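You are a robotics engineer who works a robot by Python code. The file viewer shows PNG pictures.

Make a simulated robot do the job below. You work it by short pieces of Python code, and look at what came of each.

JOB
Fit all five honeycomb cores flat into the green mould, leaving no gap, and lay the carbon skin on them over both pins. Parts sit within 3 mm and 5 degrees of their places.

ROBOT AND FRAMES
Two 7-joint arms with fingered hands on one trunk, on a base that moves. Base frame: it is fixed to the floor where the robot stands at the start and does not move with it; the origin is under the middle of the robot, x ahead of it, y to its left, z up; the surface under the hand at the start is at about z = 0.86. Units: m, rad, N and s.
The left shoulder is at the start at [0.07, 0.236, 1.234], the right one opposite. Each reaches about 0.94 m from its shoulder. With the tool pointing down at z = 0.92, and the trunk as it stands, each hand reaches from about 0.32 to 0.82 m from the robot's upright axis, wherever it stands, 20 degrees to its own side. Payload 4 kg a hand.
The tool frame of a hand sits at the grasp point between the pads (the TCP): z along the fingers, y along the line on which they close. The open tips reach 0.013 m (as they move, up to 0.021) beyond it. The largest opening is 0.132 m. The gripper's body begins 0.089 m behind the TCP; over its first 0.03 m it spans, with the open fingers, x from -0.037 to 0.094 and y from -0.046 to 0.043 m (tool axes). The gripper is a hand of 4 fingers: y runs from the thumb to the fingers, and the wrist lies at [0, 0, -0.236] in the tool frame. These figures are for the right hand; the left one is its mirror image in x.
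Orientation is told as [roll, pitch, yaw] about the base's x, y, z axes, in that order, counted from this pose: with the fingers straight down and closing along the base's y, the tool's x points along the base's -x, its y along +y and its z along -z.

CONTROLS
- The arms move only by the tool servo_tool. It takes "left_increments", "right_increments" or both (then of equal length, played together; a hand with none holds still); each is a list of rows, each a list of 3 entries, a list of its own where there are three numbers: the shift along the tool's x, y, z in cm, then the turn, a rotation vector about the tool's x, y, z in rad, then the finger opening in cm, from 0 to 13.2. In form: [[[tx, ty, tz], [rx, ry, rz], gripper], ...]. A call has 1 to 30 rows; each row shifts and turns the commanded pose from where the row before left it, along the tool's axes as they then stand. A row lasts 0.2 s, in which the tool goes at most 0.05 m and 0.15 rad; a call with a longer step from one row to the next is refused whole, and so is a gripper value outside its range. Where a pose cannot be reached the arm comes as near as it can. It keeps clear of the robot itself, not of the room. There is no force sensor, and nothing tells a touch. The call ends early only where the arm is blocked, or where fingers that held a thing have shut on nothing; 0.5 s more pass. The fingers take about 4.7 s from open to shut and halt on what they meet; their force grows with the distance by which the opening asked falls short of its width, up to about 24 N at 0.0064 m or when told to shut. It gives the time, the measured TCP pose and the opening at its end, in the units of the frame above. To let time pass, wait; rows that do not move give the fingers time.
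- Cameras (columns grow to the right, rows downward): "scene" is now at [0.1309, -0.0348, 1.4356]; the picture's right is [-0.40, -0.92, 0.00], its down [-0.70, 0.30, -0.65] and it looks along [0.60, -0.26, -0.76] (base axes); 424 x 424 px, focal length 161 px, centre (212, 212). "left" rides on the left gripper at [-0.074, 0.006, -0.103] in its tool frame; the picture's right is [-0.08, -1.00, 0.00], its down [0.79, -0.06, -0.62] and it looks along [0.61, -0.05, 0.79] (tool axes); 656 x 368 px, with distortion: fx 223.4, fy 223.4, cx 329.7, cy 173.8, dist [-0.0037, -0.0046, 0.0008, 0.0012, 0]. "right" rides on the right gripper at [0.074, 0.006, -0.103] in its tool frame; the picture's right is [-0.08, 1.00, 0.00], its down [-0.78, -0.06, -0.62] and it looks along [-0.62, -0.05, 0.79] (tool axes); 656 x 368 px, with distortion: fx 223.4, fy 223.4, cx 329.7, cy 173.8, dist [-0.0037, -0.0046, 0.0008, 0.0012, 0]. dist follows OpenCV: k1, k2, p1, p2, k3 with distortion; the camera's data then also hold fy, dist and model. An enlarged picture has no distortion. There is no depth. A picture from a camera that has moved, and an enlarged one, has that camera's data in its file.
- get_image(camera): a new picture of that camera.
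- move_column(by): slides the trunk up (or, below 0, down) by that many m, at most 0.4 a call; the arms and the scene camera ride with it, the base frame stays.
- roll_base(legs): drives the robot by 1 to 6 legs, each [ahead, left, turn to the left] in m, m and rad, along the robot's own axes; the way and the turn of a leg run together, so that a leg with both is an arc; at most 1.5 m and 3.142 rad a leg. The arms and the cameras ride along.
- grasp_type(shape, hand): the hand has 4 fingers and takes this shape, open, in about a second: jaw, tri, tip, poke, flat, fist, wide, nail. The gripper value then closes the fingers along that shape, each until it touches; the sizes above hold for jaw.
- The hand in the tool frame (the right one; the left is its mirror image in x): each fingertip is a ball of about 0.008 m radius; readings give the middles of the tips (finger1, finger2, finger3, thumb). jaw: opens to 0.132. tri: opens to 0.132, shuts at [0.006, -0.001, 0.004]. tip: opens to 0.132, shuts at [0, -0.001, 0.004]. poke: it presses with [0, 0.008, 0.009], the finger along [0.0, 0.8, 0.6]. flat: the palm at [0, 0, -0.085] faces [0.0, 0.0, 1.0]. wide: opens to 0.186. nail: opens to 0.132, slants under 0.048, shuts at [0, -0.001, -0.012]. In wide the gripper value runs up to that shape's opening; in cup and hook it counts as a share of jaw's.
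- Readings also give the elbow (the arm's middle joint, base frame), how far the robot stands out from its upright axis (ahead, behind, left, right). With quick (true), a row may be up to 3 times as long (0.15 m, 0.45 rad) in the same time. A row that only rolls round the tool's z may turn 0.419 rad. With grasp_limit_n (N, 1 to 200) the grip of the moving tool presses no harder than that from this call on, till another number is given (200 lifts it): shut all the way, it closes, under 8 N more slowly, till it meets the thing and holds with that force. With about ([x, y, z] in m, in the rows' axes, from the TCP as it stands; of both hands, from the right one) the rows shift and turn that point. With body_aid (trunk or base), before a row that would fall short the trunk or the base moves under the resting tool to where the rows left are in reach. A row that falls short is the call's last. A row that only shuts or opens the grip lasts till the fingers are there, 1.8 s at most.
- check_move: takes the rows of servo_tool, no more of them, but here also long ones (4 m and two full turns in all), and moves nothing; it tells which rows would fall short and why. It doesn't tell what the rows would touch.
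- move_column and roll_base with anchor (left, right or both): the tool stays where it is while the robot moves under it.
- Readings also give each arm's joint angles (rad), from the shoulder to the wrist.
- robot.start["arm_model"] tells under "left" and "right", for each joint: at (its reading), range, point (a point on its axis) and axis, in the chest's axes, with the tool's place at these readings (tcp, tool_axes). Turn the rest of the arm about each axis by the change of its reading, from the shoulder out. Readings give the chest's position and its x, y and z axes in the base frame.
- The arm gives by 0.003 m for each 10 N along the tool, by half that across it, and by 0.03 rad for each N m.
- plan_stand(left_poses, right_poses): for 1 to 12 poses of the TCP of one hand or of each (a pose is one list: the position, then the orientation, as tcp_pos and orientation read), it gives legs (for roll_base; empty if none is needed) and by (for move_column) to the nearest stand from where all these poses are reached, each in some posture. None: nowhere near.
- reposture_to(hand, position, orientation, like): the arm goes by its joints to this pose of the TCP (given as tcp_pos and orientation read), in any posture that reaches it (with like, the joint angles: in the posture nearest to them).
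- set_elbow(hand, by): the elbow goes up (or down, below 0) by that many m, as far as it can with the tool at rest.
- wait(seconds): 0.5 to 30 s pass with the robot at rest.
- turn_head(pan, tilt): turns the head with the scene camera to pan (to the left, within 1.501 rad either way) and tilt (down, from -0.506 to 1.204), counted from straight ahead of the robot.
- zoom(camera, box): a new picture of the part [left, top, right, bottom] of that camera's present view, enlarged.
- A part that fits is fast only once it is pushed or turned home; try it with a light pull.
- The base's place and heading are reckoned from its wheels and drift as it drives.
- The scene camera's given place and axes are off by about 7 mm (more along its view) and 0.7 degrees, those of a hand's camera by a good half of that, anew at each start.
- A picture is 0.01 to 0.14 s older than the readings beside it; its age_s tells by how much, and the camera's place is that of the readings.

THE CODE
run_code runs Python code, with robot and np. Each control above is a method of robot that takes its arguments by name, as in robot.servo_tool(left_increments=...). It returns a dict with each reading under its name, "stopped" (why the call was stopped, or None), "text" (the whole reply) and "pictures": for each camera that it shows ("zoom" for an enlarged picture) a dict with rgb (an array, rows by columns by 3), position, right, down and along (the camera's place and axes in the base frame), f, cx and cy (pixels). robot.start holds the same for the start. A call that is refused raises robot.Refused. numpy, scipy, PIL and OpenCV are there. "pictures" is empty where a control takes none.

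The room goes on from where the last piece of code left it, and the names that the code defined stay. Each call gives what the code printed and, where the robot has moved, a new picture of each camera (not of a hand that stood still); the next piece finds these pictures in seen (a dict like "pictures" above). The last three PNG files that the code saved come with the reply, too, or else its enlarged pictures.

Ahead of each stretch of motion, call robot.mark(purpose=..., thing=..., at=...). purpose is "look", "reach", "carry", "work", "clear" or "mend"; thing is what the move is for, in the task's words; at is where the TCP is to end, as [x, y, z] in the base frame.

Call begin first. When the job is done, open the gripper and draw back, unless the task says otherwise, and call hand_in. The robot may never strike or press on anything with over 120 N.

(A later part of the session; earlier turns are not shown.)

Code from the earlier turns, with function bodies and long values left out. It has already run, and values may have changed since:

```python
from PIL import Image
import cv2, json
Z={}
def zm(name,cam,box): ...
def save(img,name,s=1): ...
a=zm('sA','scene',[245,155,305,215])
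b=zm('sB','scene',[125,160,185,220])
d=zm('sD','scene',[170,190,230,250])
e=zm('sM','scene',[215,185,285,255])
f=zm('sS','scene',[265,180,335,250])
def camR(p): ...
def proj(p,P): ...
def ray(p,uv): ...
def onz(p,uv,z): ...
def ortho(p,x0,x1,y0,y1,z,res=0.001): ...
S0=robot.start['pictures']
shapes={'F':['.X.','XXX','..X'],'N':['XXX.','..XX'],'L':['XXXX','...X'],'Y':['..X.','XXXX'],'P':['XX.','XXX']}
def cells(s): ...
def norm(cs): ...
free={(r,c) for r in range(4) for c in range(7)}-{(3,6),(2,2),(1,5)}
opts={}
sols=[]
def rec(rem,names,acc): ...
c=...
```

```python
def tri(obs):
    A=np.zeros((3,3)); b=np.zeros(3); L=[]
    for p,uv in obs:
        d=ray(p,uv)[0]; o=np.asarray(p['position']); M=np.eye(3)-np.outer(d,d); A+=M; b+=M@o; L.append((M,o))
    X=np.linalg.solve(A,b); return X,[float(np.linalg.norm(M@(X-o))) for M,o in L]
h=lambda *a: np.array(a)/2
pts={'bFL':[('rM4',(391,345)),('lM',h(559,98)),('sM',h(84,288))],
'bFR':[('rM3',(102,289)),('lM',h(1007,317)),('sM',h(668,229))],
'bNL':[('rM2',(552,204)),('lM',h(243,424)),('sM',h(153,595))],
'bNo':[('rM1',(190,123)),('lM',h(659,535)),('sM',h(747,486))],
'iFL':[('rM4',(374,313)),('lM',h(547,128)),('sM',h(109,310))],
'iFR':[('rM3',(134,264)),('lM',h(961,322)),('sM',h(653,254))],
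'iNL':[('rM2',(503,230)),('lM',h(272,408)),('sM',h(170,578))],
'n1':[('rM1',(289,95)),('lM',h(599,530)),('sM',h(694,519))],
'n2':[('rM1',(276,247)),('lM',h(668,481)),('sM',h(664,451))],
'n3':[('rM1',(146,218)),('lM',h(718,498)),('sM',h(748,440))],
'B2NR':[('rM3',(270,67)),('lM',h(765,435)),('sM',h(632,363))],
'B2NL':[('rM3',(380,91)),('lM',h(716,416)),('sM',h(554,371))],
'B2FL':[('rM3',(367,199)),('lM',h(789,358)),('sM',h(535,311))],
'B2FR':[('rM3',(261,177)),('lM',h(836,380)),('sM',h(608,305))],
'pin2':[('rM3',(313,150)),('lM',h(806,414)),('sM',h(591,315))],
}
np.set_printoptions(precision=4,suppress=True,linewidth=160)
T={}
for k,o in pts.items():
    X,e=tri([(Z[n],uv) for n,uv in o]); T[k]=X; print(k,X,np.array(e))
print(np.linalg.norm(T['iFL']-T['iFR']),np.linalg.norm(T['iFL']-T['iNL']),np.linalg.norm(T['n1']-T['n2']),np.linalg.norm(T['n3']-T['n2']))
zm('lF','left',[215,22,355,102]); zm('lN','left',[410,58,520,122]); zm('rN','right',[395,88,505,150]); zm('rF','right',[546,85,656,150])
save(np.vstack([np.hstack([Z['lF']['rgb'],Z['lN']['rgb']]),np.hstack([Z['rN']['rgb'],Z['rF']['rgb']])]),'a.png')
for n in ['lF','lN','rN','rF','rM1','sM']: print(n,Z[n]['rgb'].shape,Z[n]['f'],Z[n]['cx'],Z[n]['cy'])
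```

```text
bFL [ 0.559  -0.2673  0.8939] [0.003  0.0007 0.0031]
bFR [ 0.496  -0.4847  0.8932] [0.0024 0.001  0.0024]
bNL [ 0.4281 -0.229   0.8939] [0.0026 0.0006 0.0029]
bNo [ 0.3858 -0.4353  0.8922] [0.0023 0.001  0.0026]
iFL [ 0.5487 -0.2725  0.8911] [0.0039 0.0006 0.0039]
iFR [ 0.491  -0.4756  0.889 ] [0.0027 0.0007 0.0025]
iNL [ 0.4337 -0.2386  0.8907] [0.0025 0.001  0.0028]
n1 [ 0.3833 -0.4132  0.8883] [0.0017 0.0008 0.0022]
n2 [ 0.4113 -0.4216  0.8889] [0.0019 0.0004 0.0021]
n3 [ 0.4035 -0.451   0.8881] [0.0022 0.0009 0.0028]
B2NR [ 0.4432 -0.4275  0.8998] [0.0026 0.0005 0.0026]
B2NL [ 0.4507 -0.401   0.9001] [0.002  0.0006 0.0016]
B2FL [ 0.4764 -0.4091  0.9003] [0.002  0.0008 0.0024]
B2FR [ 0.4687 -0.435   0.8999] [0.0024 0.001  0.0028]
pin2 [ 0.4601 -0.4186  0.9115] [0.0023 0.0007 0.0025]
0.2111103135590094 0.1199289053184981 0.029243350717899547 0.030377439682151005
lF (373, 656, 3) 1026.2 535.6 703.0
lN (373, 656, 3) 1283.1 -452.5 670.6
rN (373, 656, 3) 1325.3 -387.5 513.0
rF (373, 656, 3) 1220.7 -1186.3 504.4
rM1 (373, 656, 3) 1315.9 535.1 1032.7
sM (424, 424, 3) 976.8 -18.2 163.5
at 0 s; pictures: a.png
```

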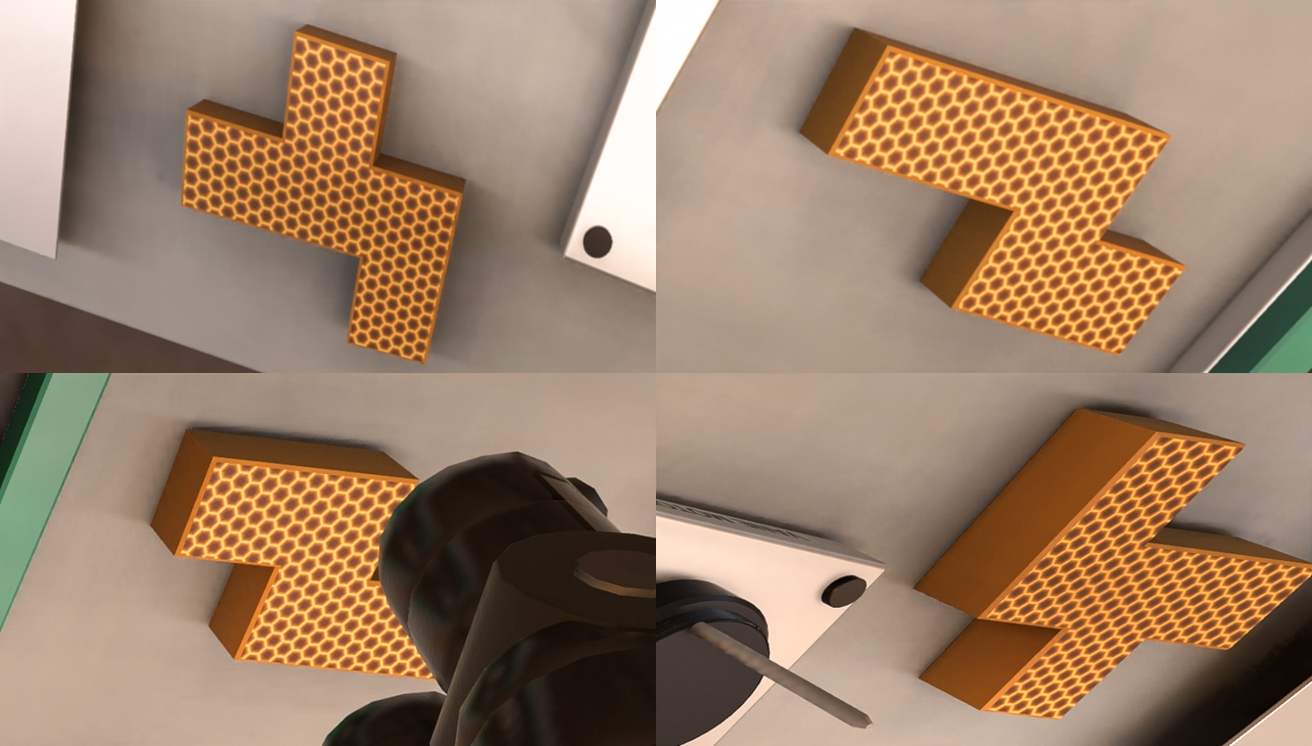

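```python
from scipy.spatial.transform import Rotation as Rot
from scipy.optimize import least_squares
PITCH=0.03
POLY={'F':[(1,0),(2,0),(2,1),(3,1),(3,3),(2,3),(2,2),(0,2),(0,1),(1,1)],
'N':[(0,0),(3,0),(3,1),(4,1),(4,2),(2,2),(2,1),(0,1)],
'L':[(0,0),(4,0),(4,2),(3,2),(3,1),(0,1)],
'Y':[(2,0),(3,0),(3,1),(4,1),(4,2),(0,2),(0,1),(2,1)],
'P':[(0,0),(2,0),(2,1),(3,1),(3,2),(0,2)],
'M':[(0,0),(7,0),(7,3),(6,3),(6,4),(0,4)],
'B1':[(2,2),(3,2),(3,3),(2,3)],'B2':[(5,1),(6,1),(6,2),(5,2)],'O':[(0,0),(7,0),(7,4),(0,4)]}
POLY['S']=POLY['M']
CEN={n:np.mean([(c+.5,r+.5) for r,c in cells(s)],0) for n,s in shapes.items()}
for n in ('M','S','B1','B2','O'): CEN[n]=np.array([3.5,2.0])
def loc(n,cr,z=0):
    a,b=(np.asarray(cr,float)-CEN[n])*PITCH; return np.array([-b,-a,z])
_pv={}
for n,P in POLY.items():
    P=np.array(P,float); d1=np.sign(P-np.roll(P,1,0)); d2=np.sign(np.roll(P,-1,0)-P)
    inn=np.c_[-d1[:,1],d1[:,0]]+np.c_[-d2[:,1],d2[:,0]]
    q=(P-CEN[n])*PITCH; _pv[n]=(np.c_[-q[:,1],-q[:,0]],np.c_[-inn[:,1],-inn[:,0]])
def verts(n,g,z):
    q,i=_pv[n]; return np.c_[q+g*i,np.full(len(q),z)]
def Rz(t): c,s=np.cos(t),np.sin(t); return np.array([[c,-s,0],[s,c,0],[0,0,1]])
def rv(v): return cv2.Rodrigues(np.asarray(v,float))[0]
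def fixcam(p,e):
    R=camR(p); q=dict(p); q['position']=np.asarray(p['position'])+R@e[:3]; R2=R@rv(e[3:6])
    q['right'],q['down'],q['along']=R2.T; return q
OBS=[]
def add(v,n,lev,d,s=1):
    for cr,uv in d.items(): OBS.append((v,n,lev,cr,np.array(uv)/s))
add('lF','F','t',{(1,0):(295,33),(2,0):(391,62),(2,1):(373,165),(3,1):(461,192),(3,3):(426,363),(2,3):(348,342),(2,2):(360,256),(0,2):(182,206),(0,1):(188,109),(1,1):(283,138)})
add('lF','F','b',{(1,0):(307,24),(2,0):(396,52),(3,1):(465,180),(0,1):(205,99)})
add('lN','N','t',{(0,0):(232,45),(3,0):(515,137),(3,1):(444,238),(4,1):(528,266),(4,2):(465,353),(2,2):(297,307),(2,1):(357,210),(0,1):(175,154)})
add('lN','N','b',{(0,0):(198,28),(0,1):(144,131),(2,2):(264,281)})
add('rN','N','t',{(4,2):(213,84),(4,1):(175,182),(3,1):(273,194),(3,0):(235,286)})
add('rN','N','b',{(4,2):(188,56),(4,1):(151,152),(3,0):(209,255)})
add('rF','F','t',{(3,3):(500,59),(2,3):(589,71),(3,1):(326,246),(2,1):(402,255),(2,0):(328,338),(1,0):(404,346),(1,1):(484,266),(0,1):(573,276),(2,2):(491,170)})
add('rF','F','b',{(3,3):(421,35),(3,1):(259,214),(2,0):(263,304)})
add('sA','Y','t',{(2,0):(221,163),(3,0):(273,158),(3,1):(291,189),(4,1):(348,185),(4,2):(367,217),(0,2):(149,238),(2,1):(238,196)},1.5)
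add('sA','Y','b',{(4,2):(358,249),(0,2):(143,272)},1.5)
add('sA','P','t',{(0,0):(256,285),(2,0):(376,293),(2,1):(383,333),(3,1):(446,338),(3,2):(453,378),(0,2):(265,361)},1.5)
add('sA','P','b',{(0,2):(254,392),(3,2):(439,410)},1.5)
add('sB','L','t',{(0,0):(211,241),(4,0):(449,217),(4,2):(455,291),(3,2):(388,297),(3,1):(388,259),(0,1):(206,278)},1.5)
add('sB','L','b',{(0,1):(218,311),(3,2):(396,330),(4,2):(455,323)},1.5)
add('sC','F','t',{(1,0):(246,220),(2,0):(323,211),(2,1):(316,269),(3,1):(396,259),(3,3):(385,392),(2,3):(298,405),(2,2):(306,339),(0,2):(137,365),(0,1):(151,302),(1,1):(235,288)},1.5)
add('sC','F','b',{(2,3):(323,437),(3,3):(402,422),(0,2):(165,397)},1.5)
add('sD','N','t',{(0,0):(155,280),(3,0):(362,243),(3,1):(376,295),(4,1):(447,284),(4,2):(462,335),(2,2):(319,362),(2,1):(308,309),(0,1):(162,333)},1.5)
add('sD','N','b',{(0,1):(169,364),(2,2):(323,394),(4,2):(462,368)},1.5)
add('sS','S','s',{(7,0):(131,185),(7,3):(342,165),(6,3):(376,215),(6,4):(448,208),(0,4):(702,571),(0,0):(369,608),(5.5,1.5):(284,252),(2.5,2.5):(470,417)},2)
add('rS','S','s',{(7,0):(797,465),(7,3):(606,432),(6,3):(593,373),(6,4):(522,359),(5.5,1.5):(688,361),(2.5,2.5):(570,119)},2)
add('lM','S','s',{(7,0):(1263,225),(0,0):(690,619),(0,4):(864,681),(5.5,1.5):(1189,363),(2.5,2.5):(976,549)},2)
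for k,cr in {'iFL':(0,0),'iFR':(7,0),'iNL':(0,4),'n1':(6,4),'n2':(6,3),'n3':(7,3)}.items():
    for v,uv in pts[k]: add(v,'M','w',{cr:uv})
for k,cr in {'B2NR':(6,2),'B2NL':(5,2),'B2FL':(5,1),'B2FR':(6,1)}.items():
    for v,uv in pts[k]: add(v,'B2','bt',{cr:uv})
add('lM','B2','bb',{(5,1):(735,327),(5,2):(665,383)},2); add('lM','B1','bb',{(2,2):(497,319),(2,3):(435,379)},2)
add('sM','B2','bb',{(5,2):(545,411),(6,2):(623,402)},2); add('sM','B1','bb',{(2,3):(324,502),(3,3):(407,494)},2)
add('rM3','B2','bb',{(6,2):(283,40),(5,2):(393,64)})
add('sM','B1','bt',{(2,2):(312,401),(3,2):(391,394),(3,3):(410,455),(2,3):(328,463)},2)
add('lM','B1','bt',{(2,2):(541,348),(3,2):(592,372),(3,3):(527,428),(2,3):(474,407)},2)
for v,uv in pts['pin2']: add(v,'M','pin',{(5.5,1.5):uv})
par={'F':[.57,.14,-.13],'N':[.555,-.15,-.2],'L':[.85,-.04,-.26],'Y':[.68,-.62,-.26],'P':[.59,-.6,-.6],'M':[.46,-.36,-.28],'S':[.42,-.58,1.3],
 'zt':[.86],'H':[.022],'g':[.0005],'zs':[.88],'gs':[0.0],'zw':[.89],'gw':[-.001],'zb':[.9],'gb':[.001],'zf':[.878],'gbb':[0.0],'zp':[.91],
 'cs':np.zeros(6),'cl':np.zeros(6),'cr':np.zeros(6)}
def pack(par): return np.concatenate([np.ravel(v) for v in par.values()]).astype(float)
def unpack(x,par):
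    o={};i=0
    for k,v in par.items(): o[k]=x[i:i+len(v)]; i+=len(v)
    return o
def res0(x):
    q=unpack(x,par); r=[]; cams={v:fixcam(Z[v],q['c'+v[0]]) for v in {o[0] for o in OBS}}
    for v,n,lev,cr,uv in OBS:
        g,z={'t':(q['g'],q['zt']+q['H']),'b':(q['g'],q['zt']),'s':(q['gs'],q['zs']),'w':(q['gw'],q['zw']),'bt':(q['gb'],q['zb']),'bb':(q['gbb'],q['zf']),'pin':(q['g'],q['zp'])}[lev]
        X=verts(n,g[0],z[0])[POLY[n].index(cr)] if cr in POLY[n] else loc(n,cr,z[0])
        o=q['M' if n[0]=='B' else n]; X=Rz(o[2])@X+[o[0],o[1],0]
        r+=list(proj(cams[v],X)-uv)
    r+=list(q['cs']/np.array([.005,.005,.008,.009,.009,.009]))+list(q['cl']/np.array([.003,.003,.004,.005,.005,.005]))+list(q['cr']/np.array([.003,.003,.004,.005,.005,.005]))
    return np.array(r)
s=least_squares(res0,pack(par),x_scale=0.001,loss='soft_l1')
Q0=unpack(s.x,par); sd=unpack(np.sqrt(np.diag(np.linalg.inv(s.jac.T@s.jac))),par)
for k in Q0: print(k,Q0[k],sd[k])
print(np.sqrt(np.mean(s.fun**2)))
for o,r in zip(OBS,s.fun[:2*len(OBS)].reshape(-1,2)):
    if np.abs(r).max()>2: print(o,r)
```

```text
F [ 0.5739  0.1458 -0.1958] [0.0029 0.0033 0.0043]
N [ 0.5554 -0.157  -0.184 ] [0.0026 0.0032 0.0043]
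L [ 0.8694 -0.0345 -0.2493] [0.0032 0.0038 0.0081]
Y [ 0.6953 -0.6281 -0.2707] [0.0034 0.0037 0.0093]
P [ 0.5911 -0.605  -0.5624] [0.0032 0.0035 0.0097]
M [ 0.4621 -0.3591 -0.2833] [0.0027 0.0032 0.004 ]
S [ 0.4184 -0.5805  1.2888] [0.0031 0.0033 0.0048]
zt [0.8607] [0.0028]
H [0.0219] [0.0002]
g [0.0006] [0.0001]
zs [0.8866] [0.0029]
gs [0.0003] [0.0003]
zw [0.8874] [0.0028]
gw [-0.0014] [0.0001]
zb [0.8974] [0.0028]
gb [0.0016] [0.0001]
zf [0.8752] [0.0028]
gbb [0.0006] [0.0002]
zp [0.9097] [0.0028]
cs [ 0.0042 -0.     -0.0056  0.0011 -0.0088  0.0059] [0.0034 0.003  0.0028 0.0029 0.0032 0.0031]
cl [-0.0041 -0.0014 -0.0037  0.0021  0.001   0.0034] [0.0034 0.0026 0.0029 0.0028 0.0027 0.0033]
cr [-0.0021 -0.0013  0.0004  0.0038 -0.0037 -0.0032] [0.0031 0.0027 0.0027 0.0027 0.0026 0.0032]
1.0337584829757698
('lN', 'N', 't', (3, 0), array([515., 137.])) [ 0.5872 -2.3393]
('lN', 'N', 't', (4, 1), array([528., 266.])) [ 2.0334 -1.1043]
('lN', 'N', 't', (2, 1), array([357., 210.])) [ 2.0503 -0.3788]
('lN', 'N', 't', (0, 1), array([175., 154.])) [-2.2073  0.1735]
('rN', 'N', 't', (3, 1), array([273., 194.])) [ 2.6852 -0.5411]
('rN', 'N', 'b', (3, 0), array([209., 255.])) [ 0.0294 -2.0961]
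('rF', 'F', 't', (3, 1), array([326., 246.])) [-3.21   -0.8002]
('rF', 'F', 't', (2, 1), array([402., 255.])) [5.5155 0.5928]
('rF', 'F', 't', (2, 0), array([328., 338.])) [-2.3371 -1.0755]
('rF', 'F', 't', (1, 1), array([484., 266.])) [ 4.2397 -0.5051]
('sB', 'L', 't', (4, 2), array([303.3333, 194.    ])) [-6.4099 -0.412 ]
('sC', 'F', 't', (2, 1), array([210.6667, 179.3333])) [-1.5546  2.3499]
('sC', 'F', 't', (3, 3), array([256.6667, 261.3333])) [-2.543   0.0466]
('sM', 'M', 'w', (0, 0), array([ 54.5, 155. ])) [-1.043 -2.004]
('sM', 'M', 'w', (7, 0), array([326.5, 127. ])) [ 0.5322 -2.0406]
('lM', 'M', 'w', (7, 3), array([359., 249.])) [-0.1282  2.1174]
('sM', 'B2', 'bt', (5, 2), array([277. , 185.5])) [ 2.4836 -1.0053]
('sM', 'B1', 'bb', (3, 3), array([203.5, 247. ])) [-2.0674  0.0037]
('rM3', 'B2', 'bb', (6, 2), array([283.,  40.])) [-2.5842  0.0767]
('sM', 'B1', 'bt', (2, 3), array([164. , 231.5])) [ 2.9111 -0.1395]
at 0 s; pictures: none, as the robot has not moved
```

```python
AM=robot.start['arm_model']
R0=np.diag([-1.,1,-1])
def ori2R(o): return Rot.from_euler('xyz',o).as_matrix()@R0
def R2ori(R): return Rot.from_matrix(R@R0).as_euler('xyz')
def fk(hand,q,full=False):
    m=AM[hand]; R=np.eye(3); t=np.zeros(3); P=[]
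    for i in range(7):
        a=np.array(m['axis'][i]); a/=np.linalg.norm(a); p=np.array(m['point'][i]); P.append(R@p+t)
        Ri=rv(a*(q[i]-m['at'][i])); t=t+R@(p-Ri@p); R=R@Ri
    out=(R@np.array(m['tcp'])+t, R@np.array(m['tool_axes']).T)
    return out+(np.array(P),) if full else out
def ik(hand,p,R,q0):
    rg=np.array(AM[hand]['range'])
    def f(q):
        a,B=fk(hand,q); return np.r_[(a-p)*10,Rot.from_matrix(B@R.T).as_rotvec(),0.002*(q-q0)]
    s=least_squares(f,np.clip(q0,rg[:,0]+.06,rg[:,1]-.06),bounds=(rg[:,0]+.05,rg[:,1]-.05),max_nfev=60)
    return s.x,np.linalg.norm(s.fun[:6])
def W(pose,n,cr,z=0): return Rz(pose[2])@loc(n,cr,z)+[pose[0],pose[1],0]
M=Q0['M']; d=np.radians
G={ # hand, pick cr, place cr, yaw rel. to piece, yaw rel. to mould
'L':('left',(1.3,.5),(4.3,.5),270,270),'F':('left',(1.5,1.6),(5.5,2.4),180,0),
'Y':('right',(2.5,1),(3.5,3),90,90),'N':('right',(1.35,.5),(1.35,.5),-90,-90),
'P':('right',(1,1),(1,2),90,0),'S':('right',(3.4,2),(3.4,2),-90,-90)}
poses=[]
for n,(hd,a,b,y1,y2) in G.items():
    poses.append((n+'pick',hd,W(Q0[n],n,a,.883),Q0[n][2]+d(y1))); poses.append((n+'put',hd,W(M,'M',b,.90),M[2]+d(y2)))
for p in poses: print(p)
r=robot.plan_stand(left_poses=[list(p[2])+[0,0,(p[3]+np.pi)%(2*np.pi)-np.pi] for p in poses if p[1]=='left'],right_poses=[list(p[2])+[0,0,p[3]] for p in poses if p[1]=='right'])
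print(r['text'])
for base in [(0,0,0),(0.08,-0.11,-0.27)]:
    print('base',base)
    for nm,hd,p,yaw in poses:
        pc=Rz(-base[2])@(p-[base[0],base[1],0])-[0.005,0,1.235]
        q0=np.array(AM[hd]['at']); q0[6]+= (yaw-base[2])*(1 if hd=='left' else -1)
        q,e=ik(hd,pc,Rz(yaw-base[2])@R0,q0); print(nm,pc,q.round(2),round(e,3))
# table edge, board
s0=fixcam(S0['scene'],Q0['cs'])
print(onz(s0,np.array([(1058,697),(400,772),(5,822),(527,577),(876,468),(430,503)])/3,.861))
l0=fixcam(S0['left'],Q0['cl']); r0=fixcam(S0['right'],Q0['cr'])
print(onz(r0,[(271,179)],.861))
zm('lB','left',[270,100,400,200]); save(Z['lB']['rgb'],'a.png')
zm('sH','scene',[230,100,320,190]); zm('sH2','scene',[55,105,150,200]); save(np.hstack([Z['sH2']['rgb'],Z['sH']['rgb']]),'b.png',2)
```

```text
('Lpick', 'left', array([ 0.8826, -0.0069,  0.883 ]), np.float64(4.463091397445634))
('Lput', 'left', array([ 0.4986, -0.3947,  0.9   ]), np.float64(4.4291013277699705))
('Fpick', 'left', array([0.5722, 0.1523, 0.883 ]), np.float64(2.9458033290680565))
('Fput', 'left', array([ 0.4338, -0.4134,  0.9   ]), np.float64(-0.2832876526147193))
('Ypick', 'right', array([ 0.7008, -0.642 ,  0.883 ]), np.float64(1.3000757009870902))
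('Yput', 'right', array([ 0.4333, -0.3507,  0.9   ]), np.float64(1.2875086741801773))
('Npick', 'right', array([ 0.5713, -0.137 ,  0.883 ]), np.float64(-1.754764247099647))
('Nput', 'right', array([ 0.5234, -0.3098,  0.9   ]), np.float64(-1.8540839794096158))
('Ppick', 'right', array([ 0.5985, -0.599 ,  0.883 ]), np.float64(1.008446123737619))
('Pput', 'right', array([ 0.4831, -0.2871,  0.9   ]), np.float64(-0.2832876526147193))
('Spick', 'right', array([ 0.4155, -0.5797,  0.883 ]), np.float64(-0.2820447138538027))
('Sput', 'right', array([ 0.463 , -0.3562,  0.9   ]), np.float64(-1.8540839794096158))
legs: [[0.375, -0.225, 0.0]]
by: 0.2
base (0, 0, 0)
Lpick [ 0.8776 -0.0069 -0.352 ] [ 1.46 -0.24 -2.52  0.22 -0.47  0.54  2.48] 0.676
Lput [ 0.4936 -0.3947 -0.335 ] [ 1.32 -0.35 -1.52  1.03 -0.89 -0.26  2.48] 0.697
Fpick [ 0.5672  0.1523 -0.352 ] [ 1.88  0.37 -2.22  1.57 -1.05  0.29  0.98] 0.0
Fput [ 0.4288 -0.4134 -0.335 ] [ 1.27 -0.35 -1.52  1.16 -0.89 -0.3  -2.14] 0.722
Ypick [ 0.6958 -0.642  -0.352 ] [-1.1   2.45 -0.04  1.11 -0.14  0.4  -0.51] 0.574
Yput [ 0.4283 -0.3507 -0.335 ] [-0.73  2.34  0.28  2.12 -0.79  0.19 -0.27] 0.0
Npick [ 0.5663 -0.137  -0.352 ] [-1.1   2.52  0.71  1.89 -0.56  0.11  2.95] 0.424
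Nput [ 0.5184 -0.3098 -0.335 ] [-0.94  2.52  0.48  1.83 -0.8   0.33  2.91] 0.0
Ppick [ 0.5935 -0.599  -0.352 ] [-1.1   2.51 -0.11  1.11 -0.2   0.76 -0.21] 0.084
Pput [ 0.4781 -0.2871 -0.335 ] [-0.9   2.5   0.49  1.99 -0.8   0.25  1.43] 0.0
Spick [ 0.4105 -0.5797 -0.352 ] [-0.53  2.04 -0.09  1.69 -0.86  0.33  0.63] 0.0
Sput [ 0.458  -0.3562 -0.335 ] [-0.8   2.34  0.36  2.01 -0.83  0.23  2.83] 0.0
base (0.08, -0.11, -0.27)
Lpick [ 0.741   0.3135 -0.352 ] [ 1.59  0.14 -2.52  0.37 -1.05  0.84  2.08] 0.076
Lput [ 0.4744 -0.1627 -0.335 ] [ 1.64 -0.31 -1.76  1.1  -1.42  0.17  2.95] 0.028
Fpick [ 0.3994  0.3841 -0.352 ] [ 2.19  1.2  -2.46  2.13 -1.2   0.02  0.91] 0.0
Fput [ 0.4169 -0.198  -0.335 ] [ 1.62 -0.35 -1.71  1.24 -1.42  0.1  -1.56] 0.022
Ypick [ 0.7352 -0.3472 -0.352 ] [-1.1   2.52  0.42  1.41 -0.34  0.26 -0.64] 0.573
Yput [ 0.3997 -0.1378 -0.335 ] [-1.1   2.52  0.9   2.26 -0.93  0.05 -0.02] 0.124
Npick [ 0.4757  0.105  -0.352 ] [-1.1   2.52  0.76  2.21 -0.2  -0.06  2.91] 1.438
Nput [ 0.4756 -0.0743 -0.335 ] [-1.1   2.52  0.83  2.11 -0.63  0.05  2.95] 0.419
Ppick [ 0.6251 -0.333  -0.352 ] [-1.1   2.52  0.55  1.5  -0.71  0.37 -0.39] 0.162
Pput [ 0.4307 -0.0632 -0.335 ] [-1.1   2.52  0.85  2.22 -0.65  0.02  1.5 ] 0.405
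Spick [ 0.4436 -0.3632 -0.352 ] [-0.8   2.33  0.3   2.04 -0.78  0.19  0.98] 0.0
Sput [ 0.4298 -0.1352 -0.335 ] [-1.1   2.52  0.88  2.16 -0.88  0.12  2.95] 0.178
[[ 0.2391 -0.7274  0.861 ]
 [ 0.4965  0.137   0.861 ]
 [ 0.6217  0.5805  0.861 ]
 [ 0.7883 -0.1081  0.861 ]
 [ 0.8192 -0.9134  0.861 ]
 [ 1.0922  0.0169  0.861 ]]
[[ 0.6705 -0.5128  0.861 ]]
at 0 s; pictures: scene, a.png, b.png
```

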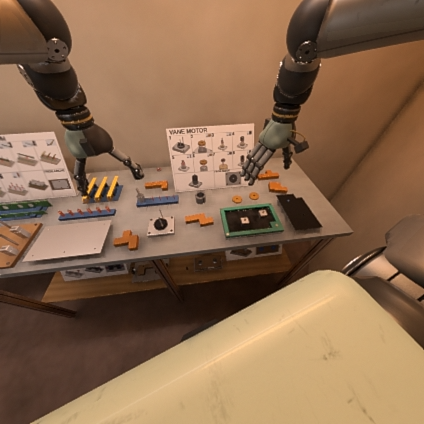

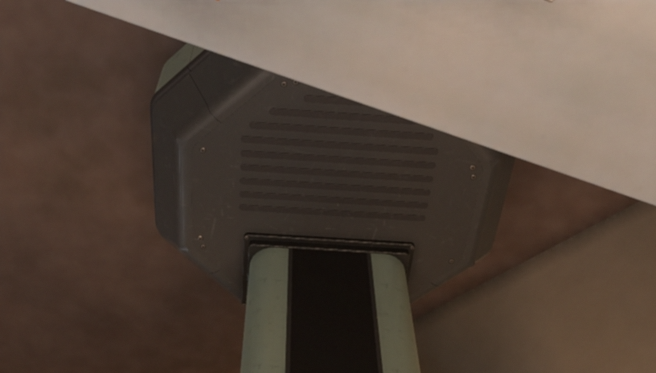

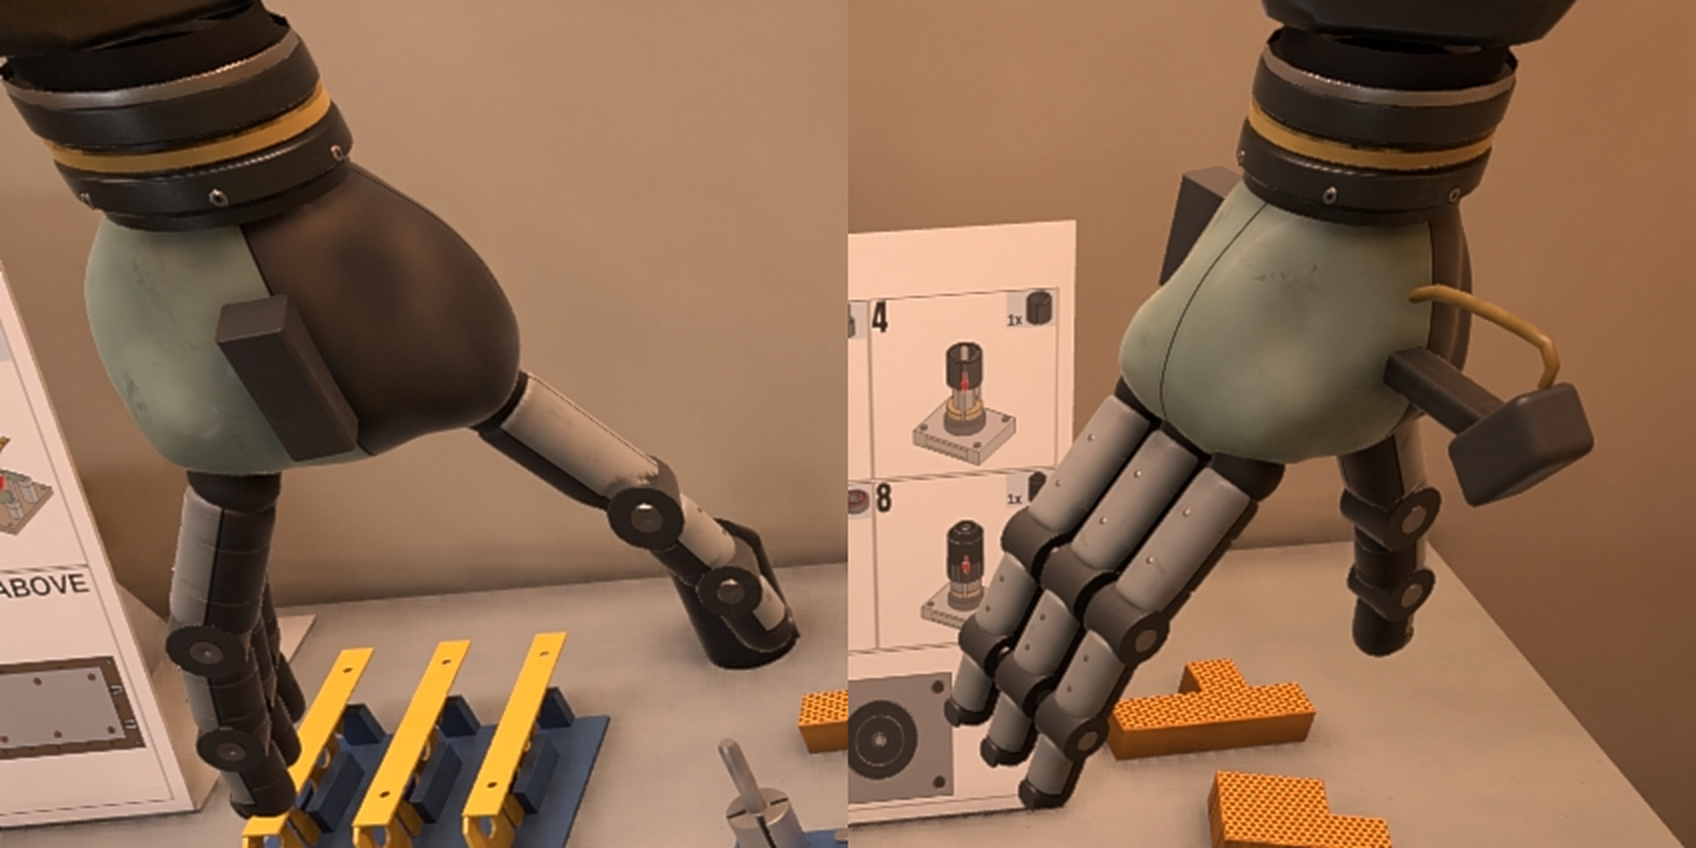

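```python
def ik2(hand,p,R,q0,qref=None,w=0.02):
    rg=np.array(AM[hand]['range']); mid=rg.mean(1); half=(rg[:,1]-rg[:,0])/2
    def f(q):
        a,B=fk(hand,q); return np.r_[(a-p)*10,Rot.from_matrix(B@R.T).as_rotvec()*2,w*((q-mid)/half)**3]
    s=least_squares(f,np.clip(q0,rg[:,0]+.06,rg[:,1]-.06),bounds=(rg[:,0]+.02,rg[:,1]-.02),max_nfev=80)
    return s.x,np.linalg.norm(s.fun[:6])
th=-0.285; nv=np.array([np.cos(th),np.sin(th)]); sv=np.array([-np.sin(th),np.cos(th)])
for (n_,s_,by) in [(0.115,-0.11,0),(0.115,-0.14,0.0),(0.115,-0.12,0.08)]:
    b=n_*nv+s_*sv; print('base',b,by)
    for nm,hd,p,yaw in poses:
      for dz in (0,0.12):
        pc=Rz(-th)@(p-[b[0],b[1],0])-[0.005,0,1.235+by-dz]
        if hd=='left': q0=np.array([1.8,.3,-2,1.5,-1,.3,-2.1+yaw-th])
        else: q0=np.array([1.8,.3,-2,1.5,-1,.3,1.0-(yaw-th)])
        q,e=ik2(hd,pc,Rz(yaw-th)@R0,q0); print(nm,pc.round(2),q.round(2),round(e,3),'elbow',fk(hd,q,1)[2][3].round(2))
```

```text
base [ 0.0794 -0.1379] 0
Lpick [ 0.73  0.35 -0.35] [ 1.6   0.19 -2.55  0.38 -1.06  0.87  2.04] 0.092 elbow [ 0.41  0.29 -0.01]
Lpick [ 0.73  0.35 -0.23] [ 1.81  0.2  -2.55  0.45 -1.27  0.91  1.91] 0.135 elbow [0.41 0.29 0.06]
Lput [ 0.47 -0.13 -0.34] [ 1.61 -0.19 -1.71  1.24 -1.45  0.11  2.98] 0.084 elbow [0.4  0.14 0.01]
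Lput [ 0.47 -0.13 -0.22] [ 1.94 -0.22 -1.77  1.25 -1.45  0.47  2.98] 0.14 elbow [0.38 0.13 0.12]
Fpick [ 0.39  0.42 -0.35] [ 1.81  1.39 -1.97  2.09 -1.41 -0.05  0.78] 0.0 elbow [0.16 0.57 0.01]
Fpick [ 0.39  0.42 -0.23] [ 2.6   1.22 -2.55  2.14 -1.45  0.27  0.86] 0.135 elbow [0.16 0.56 0.1 ]
Fput [ 0.41 -0.16 -0.34] [ 1.86 -0.31 -1.96  1.46 -1.12  0.33 -1.34] 0.0 elbow [0.38 0.1  0.08]
Fput [ 0.41 -0.16 -0.22] [ 2.18 -0.28 -1.92  1.52 -1.06  0.62 -1.28] 0.0 elbow [0.34 0.11 0.18]
Ypick [ 0.73 -0.31 -0.35] [ 1.6   0.13 -2.55  0.39 -1.06  0.88 -1.09] 0.083 elbow [ 0.41 -0.26 -0.01]
Ypick [ 0.73 -0.31 -0.23] [ 1.82  0.14 -2.55  0.46 -1.26  0.93 -1.21] 0.122 elbow [ 0.41 -0.27  0.06]
Yput [ 0.39 -0.1  -0.34] [ 1.94  0.44 -2.08  2.19 -1.1   0.08  0.11] 0.0 elbow [ 0.38 -0.36  0.1 ]
Yput [ 0.39 -0.1  -0.22] [ 2.25  0.48 -2.02  2.24 -1.12  0.41  0.14] 0.0 elbow [ 0.32 -0.37  0.19]
Npick [ 0.47  0.14 -0.35] [ 1.65 -0.22 -1.82  1.29 -1.34  0.15  2.98] 0.001 elbow [ 0.4  -0.13  0.02]
Npick [ 0.47  0.14 -0.23] [ 1.88 -0.2  -1.72  1.32 -1.45  0.36  2.98] 0.015 elbow [ 0.39 -0.13  0.1 ]
Nput [ 0.47 -0.04 -0.34] [ 1.61  0.32 -1.69  1.76 -1.45  0.04  2.98] 0.066 elbow [ 0.41 -0.32  0.01]
Nput [ 0.47 -0.04 -0.22] [ 1.93  0.31 -1.74  1.78 -1.45  0.36  2.98] 0.125 elbow [ 0.39 -0.31  0.12]
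Ppick [ 0.62 -0.3  -0.35] [ 1.78  0.57 -2.15  1.26 -1.18  0.31 -0.59] 0.0 elbow [ 0.37 -0.4   0.05]
Ppick [ 0.62 -0.3  -0.23] [ 2.08  0.52 -2.31  1.32 -1.23  0.54 -0.57] 0.0 elbow [ 0.35 -0.39  0.14]
Pput [ 0.42 -0.03 -0.34] [ 1.92  0.22 -2.05  1.98 -1.08  0.16  1.71] 0.0 elbow [ 0.4  -0.28  0.11]
Pput [ 0.42 -0.03 -0.22] [ 2.21  0.26 -1.99  2.02 -1.08  0.46  1.74] 0.0 elbow [ 0.35 -0.29  0.2 ]
Spick [ 0.44 -0.33 -0.35] [ 1.89  1.06 -2.12  2.03 -1.26  0.02  0.93] 0.0 elbow [ 0.26 -0.52  0.05]
Spick [ 0.44 -0.33 -0.23] [ 2.33  1.01 -2.28  2.09 -1.35  0.31  0.97] 0.0 elbow [ 0.23 -0.52  0.13]
Sput [ 0.42 -0.1  -0.34] [ 1.59  0.55 -1.68  2.01 -1.45  0.01  2.98] 0.151 elbow [ 0.38 -0.39  0.01]
Sput [ 0.42 -0.1  -0.22] [ 1.95  0.54 -1.72  2.03 -1.45  0.37  2.98] 0.22 elbow [ 0.36 -0.39  0.11]
base [ 0.071  -0.1667] 0.0
Lpick [ 0.73  0.38 -0.35] [ 1.6   0.23 -2.55  0.37 -1.05  0.87  2.  ] 0.123 elbow [ 0.41  0.3  -0.02]
Lpick [ 0.73  0.38 -0.23] [ 1.81  0.24 -2.55  0.44 -1.26  0.9   1.86] 0.167 elbow [0.4  0.3  0.06]
Lput [ 0.47 -0.1  -0.34] [ 1.61 -0.1  -1.7   1.35 -1.45  0.1   2.98] 0.112 elbow [0.41 0.17 0.01]
Lput [ 0.47 -0.1  -0.22] [ 1.94 -0.12 -1.75  1.36 -1.45  0.45  2.98] 0.167 elbow [0.39 0.16 0.12]
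Fpick [ 0.39  0.45 -0.35] [ 1.73  1.44 -1.88  2.03 -1.43 -0.05  0.67] 0.0 elbow [0.14 0.58 0.  ]
Fpick [ 0.39  0.45 -0.23] [ 2.56  1.23 -2.55  2.04 -1.45  0.26  0.77] 0.305 elbow [0.16 0.56 0.1 ]
Fput [ 0.41 -0.13 -0.34] [ 1.87 -0.23 -1.97  1.58 -1.1   0.3  -1.32] 0.0 elbow [0.39 0.13 0.09]
Fput [ 0.41 -0.13 -0.22] [ 2.19 -0.2  -1.92  1.63 -1.05  0.58 -1.27] 0.0 elbow [0.34 0.14 0.19]
Ypick [ 0.73 -0.28 -0.35] [ 1.61  0.09 -2.55  0.39 -1.07  0.88 -1.04] 0.068 elbow [ 0.41 -0.25 -0.01]
Ypick [ 0.73 -0.28 -0.23] [ 1.82  0.1  -2.55  0.47 -1.25  0.94 -1.16] 0.105 elbow [ 0.41 -0.25  0.06]
Yput [ 0.39 -0.07 -0.34] [ 1.93  0.35 -2.07  2.15 -1.08  0.1   0.17] 0.0 elbow [ 0.38 -0.33  0.11]
Yput [ 0.39 -0.07 -0.22] [ 2.24  0.39 -1.99  2.2  -1.09  0.42  0.2 ] 0.0 elbow [ 0.33 -0.34  0.2 ]
Npick [ 0.47  0.17 -0.35] [ 1.68 -0.32 -1.88  1.18 -1.29  0.23  2.98] 0.001 elbow [ 0.39 -0.1   0.03]
Npick [ 0.47  0.17 -0.23] [ 1.92 -0.3  -1.77  1.21 -1.4   0.42  2.98] 0.001 elbow [ 0.37 -0.1   0.11]
Nput [ 0.47 -0.01 -0.34] [ 1.6   0.24 -1.69  1.69 -1.45  0.05  2.98] 0.096 elbow [ 0.41 -0.29  0.01]
Nput [ 0.47 -0.01 -0.22] [ 1.93  0.23 -1.73  1.7  -1.45  0.38  2.98] 0.156 elbow [ 0.39 -0.28  0.12]
Ppick [ 0.62 -0.27 -0.35] [ 1.79  0.52 -2.14  1.28 -1.17  0.31 -0.52] 0.0 elbow [ 0.38 -0.38  0.05]
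Ppick [ 0.62 -0.27 -0.23] [ 2.08  0.48 -2.29  1.34 -1.22  0.54 -0.5 ] 0.0 elbow [ 0.35 -0.37  0.14]
Pput [ 0.42  0.   -0.34] [ 1.91  0.14 -2.03  1.92 -1.07  0.18  1.74] 0.0 elbow [ 0.4  -0.25  0.1 ]
Pput [ 0.42  0.   -0.22] [ 2.2   0.17 -1.98  1.96 -1.07  0.47  1.78] 0.0 elbow [ 0.35 -0.27  0.2 ]
Spick [ 0.44 -0.3  -0.35] [ 1.89  0.98 -2.13  2.06 -1.24  0.03  1.03] 0.0 elbow [ 0.28 -0.51  0.05]
Spick [ 0.44 -0.3  -0.23] [ 2.31  0.94 -2.25  2.12 -1.31  0.32  1.07] 0.0 elbow [ 0.24 -0.5   0.14]
Sput [ 0.42 -0.07 -0.34] [ 1.58  0.47 -1.67  1.95 -1.45  0.03  2.98] 0.209 elbow [ 0.39 -0.36  0.  ]
Sput [ 0.42 -0.07 -0.22] [ 1.94  0.45 -1.71  1.96 -1.45  0.39  2.98] 0.28 elbow [ 0.37 -0.36  0.11]
base [ 0.0766 -0.1475] 0.08
Lpick [ 0.73  0.36 -0.43] [ 1.45  0.2  -2.55  0.31 -0.89  0.83  2.13] 0.147 elbow [ 0.4   0.29 -0.07]
Lpick [ 0.73  0.36 -0.31] [ 1.67  0.21 -2.55  0.4  -1.14  0.89  1.98] 0.102 elbow [0.41 0.29 0.01]
Lput [ 0.47 -0.12 -0.42] [ 1.46 -0.17 -1.77  1.24 -1.37 -0.04  2.98] 0.001 elbow [ 0.4   0.15 -0.04]
Lput [ 0.47 -0.12 -0.3 ] [ 1.72 -0.17 -1.73  1.29 -1.45  0.23  2.98] 0.135 elbow [0.4  0.15 0.05]
Fpick [ 0.39  0.43 -0.43] [ 1.38  1.37 -1.76  1.97 -1.24 -0.18  0.67] 0.0 elbow [ 0.16  0.57 -0.02]
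Fpick [ 0.39  0.43 -0.31] [ 2.22  1.39 -2.29  2.11 -1.45  0.05  0.78] 0.001 elbow [0.15 0.57 0.04]
Fput [ 0.41 -0.15 -0.42] [ 1.62 -0.3  -1.98  1.38 -1.16  0.13 -1.44] 0.0 elbow [0.39 0.11 0.01]
Fput [ 0.41 -0.15 -0.3 ] [ 1.98 -0.28 -1.95  1.54 -1.09  0.41 -1.3 ] 0.0 elbow [0.37 0.11 0.12]
Ypick [ 0.73 -0.3  -0.43] [ 1.46  0.11 -2.55  0.33 -0.91  0.83 -0.98] 0.126 elbow [ 0.41 -0.26 -0.06]
Ypick [ 0.73 -0.3  -0.31] [ 1.68  0.12 -2.55  0.42 -1.13  0.9  -1.12] 0.076 elbow [ 0.41 -0.26  0.01]
Yput [ 0.39 -0.09 -0.42] [ 1.7   0.4  -2.09  2.07 -1.1  -0.11  0.04] 0.0 elbow [ 0.4  -0.34  0.03]
Yput [ 0.39 -0.09 -0.3 ] [ 2.05  0.42 -2.06  2.21 -1.09  0.19  0.15] 0.0 elbow [ 0.36 -0.35  0.14]
Npick [ 0.47  0.15 -0.43] [ 1.46 -0.27 -1.85  1.12 -1.3   0.02  2.88] 0.001 elbow [ 0.39 -0.11 -0.04]
Npick [ 0.47  0.15 -0.31] [ 1.72 -0.24 -1.77  1.27 -1.39  0.21  2.98] 0.001 elbow [ 0.39 -0.12  0.04]
Nput [ 0.47 -0.03 -0.42] [ 1.51  0.26 -1.82  1.68 -1.31 -0.08  2.98] 0.001 elbow [ 0.41 -0.29 -0.03]
Nput [ 0.47 -0.03 -0.3 ] [ 1.71  0.3  -1.7   1.75 -1.45  0.15  2.98] 0.116 elbow [ 0.4  -0.31  0.05]
Ppick [ 0.62 -0.29 -0.43] [ 1.57  0.54 -2.03  1.15 -1.15  0.19 -0.64] 0.0 elbow [ 0.38 -0.39 -0.01]
Ppick [ 0.62 -0.29 -0.31] [ 1.89  0.55 -2.2   1.31 -1.2   0.38 -0.55] 0.0 elbow [ 0.37 -0.39  0.08]
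Pput [ 0.42 -0.02 -0.42] [ 1.69  0.18 -2.06  1.85 -1.09 -0.01  1.64] 0.0 elbow [ 0.41 -0.27  0.03]
Pput [ 0.42 -0.02 -0.3 ] [ 2.02  0.2  -2.03  1.99 -1.07  0.26  1.75] 0.0 elbow [ 0.38 -0.28  0.14]
Spick [ 0.44 -0.32 -0.43] [ 1.58  1.02 -1.99  1.93 -1.18 -0.13  0.88] 0.0 elbow [ 0.27 -0.52 -0.01]
Spick [ 0.44 -0.32 -0.31] [ 2.04  1.03 -2.18  2.08 -1.28  0.12  0.99] 0.0 elbow [ 0.25 -0.52  0.08]
Sput [ 0.42 -0.09 -0.42] [ 1.37  0.49 -1.66  1.92 -1.45 -0.22  2.98] 0.034 elbow [ 0.38 -0.37 -0.06]
Sput [ 0.42 -0.09 -0.3 ] [ 1.7   0.53 -1.69  2.01 -1.45  0.14  2.98] 0.214 elbow [ 0.38 -0.38  0.04]
at 0 s; pictures: none, as the robot has not moved
```

```python
zm('sU','scene',[130,230,300,400]); zm('sU2','scene',[0,220,140,360])
save(np.hstack([Z['sU2']['rgb'],Z['sU']['rgb']]).astype(float).__mul__(1.8).clip(0,255),'a.png',2)
def ns(P): P=np.atleast_2d(P); return np.c_[P[:,:2]@nv,P[:,:2]@sv,P[:,2]]
for z in (0,0.1,0.2,0.3,0.4):
    print(z, ns(onz(s0,np.array([(545,905),(225,945),(130,905),(850,842),(545,1020),(650,960)])/3,z))[:,:2].round(3).tolist())
print(ns(onz(s0,np.array([(470,780),(985,715)])/3,.75)))
```

```text
0 [[0.456, 0.218], [0.467, 1.03], [0.596, 1.323], [0.508, -0.649], [0.215, 0.218], [0.3, -0.042]]
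0.1 [[0.434, 0.203], [0.444, 0.958], [0.564, 1.231], [0.482, -0.604], [0.209, 0.203], [0.288, -0.039]]
0.2 [[0.411, 0.188], [0.421, 0.887], [0.532, 1.139], [0.456, -0.559], [0.203, 0.188], [0.277, -0.036]]
0.3 [[0.388, 0.172], [0.397, 0.815], [0.5, 1.047], [0.43, -0.514], [0.197, 0.173], [0.265, -0.033]]
0.4 [[0.366, 0.157], [0.374, 0.743], [0.467, 0.956], [0.403, -0.469], [0.191, 0.158], [0.253, -0.03]]
[[ 0.47    0.2158  0.75  ]
 [ 0.4753 -0.6109  0.75  ]]
at 0 s; pictures: a.png
```

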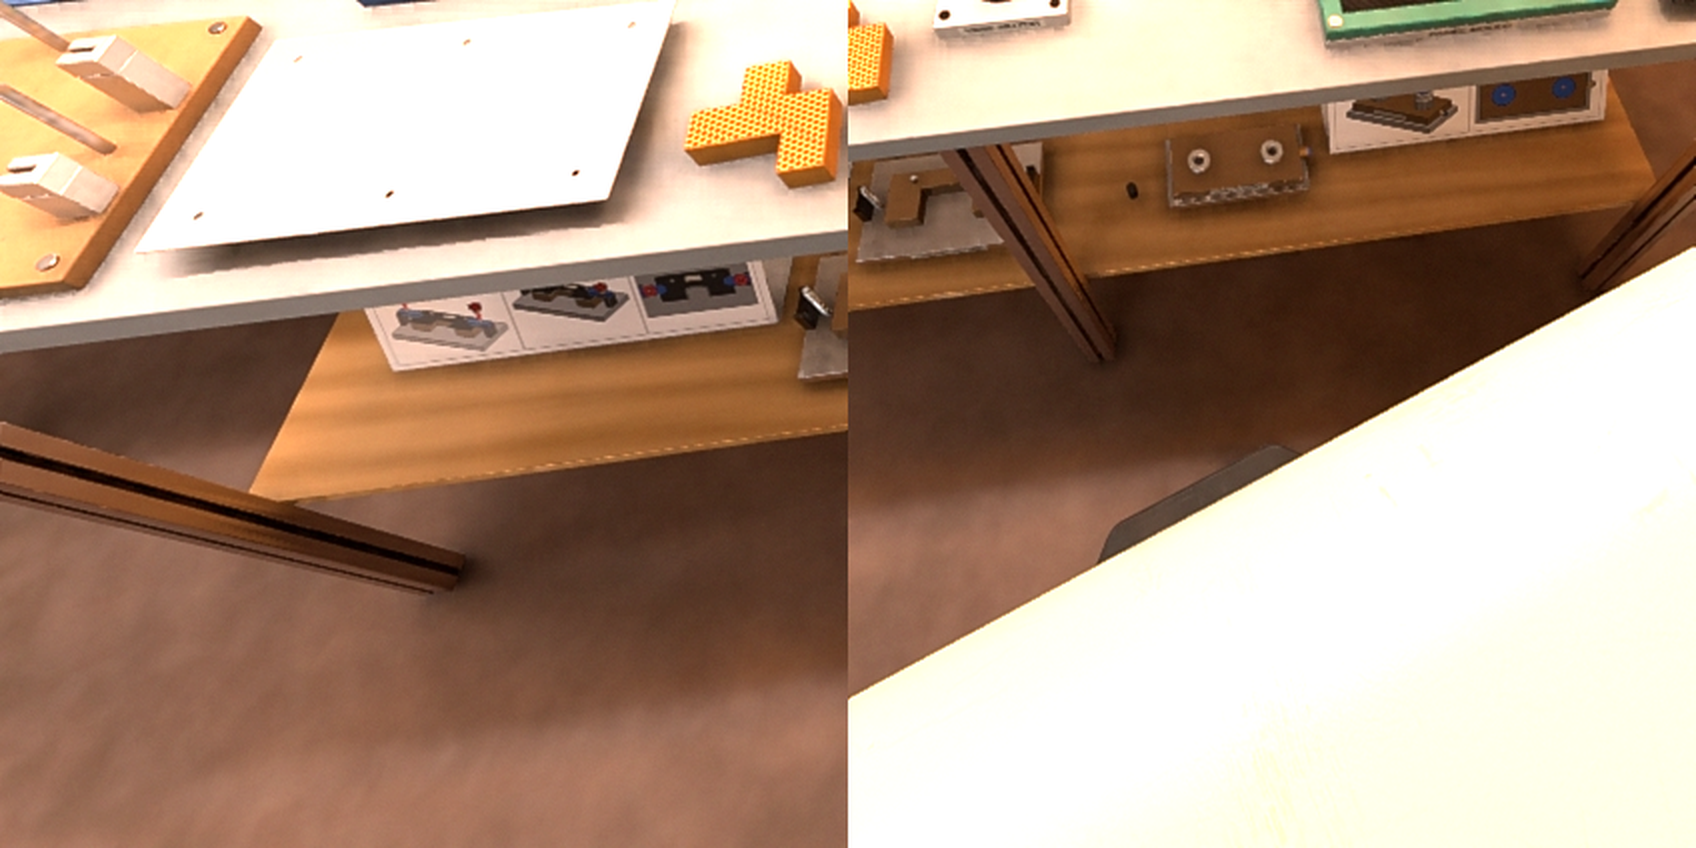

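```python
G={'L':('left',(.92,.5),(3.92,.5),90,90),'F':('left',(1.5,1.85),(5.5,2.15),180,0),
'Y':('right',(2.5,1),(3.5,3),90,90),'N':('left',(.92,.5),(.92,.5),90,90),
'P':('right',(1,1),(1,2),90,0),'S':('right',(3.4,2),(3.4,2),90,90)}
poses=[]
for n,(hd,a,b,y1,y2) in G.items():
    poses.append((n+'pick',hd,W(Q0[n],n,a,.883),Q0[n][2]+d(y1))); poses.append((n+'put',hd,W(M,'M',b,.90),M[2]+d(y2)))
for (n_,s_,by) in [(0.155,-0.10,0)]:
    b=n_*nv+s_*sv; print('base',b,by)
    for nm,hd,p,yaw in poses:
      for dz in (0,0.1):
        pc=Rz(-th)@(p-[b[0],b[1],0])-[0.005,0,1.235+by-dz]
        if hd=='left': q0=np.array([1.8,.3,-2,1.5,-1,.3,-2.1+yaw-th])
        else: q0=np.array([1.8,.3,-2,1.5,-1,.3,1.0-(yaw-th)])
        q,e=ik2(hd,pc,Rz(yaw-th)@R0,q0); print(nm,pc.round(2),q.round(2),round(e,3),'elbow',fk(hd,q,1)[2][3].round(2))
def onn(p,uv,n):
    dd=ray(p,uv); o=np.asarray(p['position']); return o+dd*((n-o[:2]@nv)/(dd[:,:2]@nv))[:,None]
print('corner',ns(onn(s0,[(400,108),(330,175)],1.07)))
def ons(p,uv,s):
    dd=ray(p,uv); o=np.asarray(p['position']); return o+dd*((s-o[:2]@sv)/(dd[:,:2]@sv))[:,None]
print('board',ns(onz(s0,np.array([(527,577)])/3,.861)),ns(onz(r0,[(271,179)],.861)),ns(ons(s0,np.array([(498,386)])/3,.118)),ns(ons(s0,np.array([(762,370)])/3,-.303)))
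sB=fixcam(Z['sB'],Q0['cs'])
print('bar',ns(onz(sB,np.array([(130,503),(567,461)])/1.5,.861)),'shaft',ns(onn(sB,np.array([(121,296),(517,366)])/1.5,.73)))
print('motor pins',ns(tri([(s0,np.array((481,629))/3),(l0,(393,97))])[0]))
for n in 'LFNYPSM': print(n,ns(np.r_[Q0[n][:2],0]))
```

```text
base [ 0.1206 -0.1395] 0
Lpick [ 0.69  0.35 -0.35] [ 1.68  0.36 -2.28  0.68 -1.2   0.58 -1.14] 0.0 elbow [0.4  0.34 0.02]
Lpick [ 0.69  0.35 -0.25] [ 1.9   0.34 -2.45  0.77 -1.24  0.76 -1.12] 0.001 elbow [0.39 0.33 0.09]
Lput [ 0.43 -0.13 -0.34] [ 1.87 -0.21 -1.98  1.54 -1.1   0.31  0.2 ] 0.0 elbow [0.39 0.14 0.09]
Lput [ 0.43 -0.13 -0.24] [ 2.13 -0.19 -1.95  1.6  -1.06  0.54  0.25] 0.0 elbow [0.36 0.14 0.17]
Fpick [ 0.34  0.41 -0.35] [ 1.76  1.5  -1.91  2.26 -1.45 -0.09  0.84] 0.001 elbow [ 0.12  0.58 -0.  ]
Fpick [ 0.34  0.41 -0.25] [ 2.57  1.25 -2.55  2.3  -1.45  0.21  1.  ] 0.296 elbow [0.16 0.56 0.09]
Fput [ 0.38 -0.17 -0.34] [ 1.87 -0.34 -1.93  1.53 -1.12  0.3  -1.26] 0.0 elbow [0.37 0.09 0.08]
Fput [ 0.38 -0.17 -0.24] [ 2.15 -0.31 -1.88  1.58 -1.05  0.55 -1.19] 0.0 elbow [0.34 0.1  0.17]
Ypick [ 0.69 -0.32 -0.35] [ 1.68  0.31 -2.28  0.69 -1.19  0.58 -1.14] 0.0 elbow [ 0.4  -0.32  0.02]
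Ypick [ 0.69 -0.32 -0.25] [ 1.9   0.3  -2.44  0.78 -1.23  0.76 -1.1 ] 0.001 elbow [ 0.39 -0.32  0.09]
Yput [ 0.35 -0.11 -0.34] [ 1.95  0.47 -2.08  2.33 -1.1   0.02  0.21] 0.0 elbow [ 0.37 -0.37  0.11]
Yput [ 0.35 -0.11 -0.24] [ 2.22  0.52 -1.99  2.39 -1.11  0.33  0.25] 0.0 elbow [ 0.32 -0.38  0.18]
Npick [ 0.43  0.14 -0.35] [ 1.89  0.54 -2.11  2.11 -1.12  0.05  0.04] 0.0 elbow [0.37 0.39 0.08]
Npick [ 0.43  0.14 -0.25] [ 2.16  0.55 -2.09  2.17 -1.14  0.31  0.09] 0.0 elbow [0.33 0.39 0.16]
Nput [ 0.43 -0.04 -0.34] [ 1.9   0.03 -2.02  1.81 -1.07  0.23  0.19] 0.0 elbow [0.4  0.22 0.1 ]
Nput [ 0.43 -0.04 -0.24] [ 2.15  0.06 -1.98  1.86 -1.05  0.46  0.23] 0.0 elbow [0.36 0.23 0.18]
Ppick [ 0.58 -0.31 -0.35] [ 1.82  0.69 -2.14  1.47 -1.19  0.23 -0.52] 0.0 elbow [ 0.35 -0.44  0.06]
Ppick [ 0.58 -0.31 -0.25] [ 2.09  0.66 -2.26  1.52 -1.23  0.42 -0.5 ] 0.0 elbow [ 0.33 -0.43  0.13]
Pput [ 0.38 -0.04 -0.34] [ 1.93  0.25 -2.04  2.12 -1.07  0.11  1.82] 0.0 elbow [ 0.39 -0.29  0.11]
Pput [ 0.38 -0.04 -0.24] [ 2.18  0.29 -1.96  2.17 -1.07  0.37  1.86] 0.0 elbow [ 0.35 -0.31  0.19]
Spick [ 0.4  -0.34 -0.35] [ 1.9   1.17 -2.12  2.16 -1.3  -0.02 -2.19] 0.0 elbow [ 0.22 -0.54  0.04]
Spick [ 0.4  -0.34 -0.25] [ 2.32  1.14 -2.27  2.22 -1.4   0.23 -2.14] 0.0 elbow [ 0.2  -0.54  0.1 ]
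Sput [ 0.38 -0.11 -0.34] [ 1.94  0.46 -2.08  2.23 -1.1   0.06  0.12] 0.0 elbow [ 0.37 -0.37  0.1 ]
Sput [ 0.38 -0.11 -0.24] [ 2.21  0.5  -2.02  2.28 -1.12  0.34  0.16] 0.0 elbow [ 0.33 -0.38  0.18]
corner [[ 1.07   -1.2303  1.1065]
 [ 1.07   -1.0585  0.6457]]
board [[0.7869 0.1179 0.861 ]] [[ 0.7876 -0.3036  0.861 ]] [[0.9336 0.118  1.1257]] [[ 0.9363 -0.303   1.124 ]]
bar [[0.7025 0.3018 0.861 ]
 [0.7025 0.1021 0.861 ]] shaft [[0.73   0.2758 0.9589]
 [0.73   0.1192 0.8983]]
motor pins [[0.5513 0.1557 0.9836]]
L [[0.844  0.2114 0.    ]]
F [[0.5098 0.3013 0.    ]]
N [[0.5771 0.0055 0.    ]]
Y [[ 0.8439 -0.4072  0.    ]]
P [[ 0.7374 -0.4144  0.    ]]
S [[ 0.5647 -0.4395  0.    ]]
M [[ 0.5445 -0.2147  0.    ]]
at 0 s; pictures: none, as the robot has not moved
```

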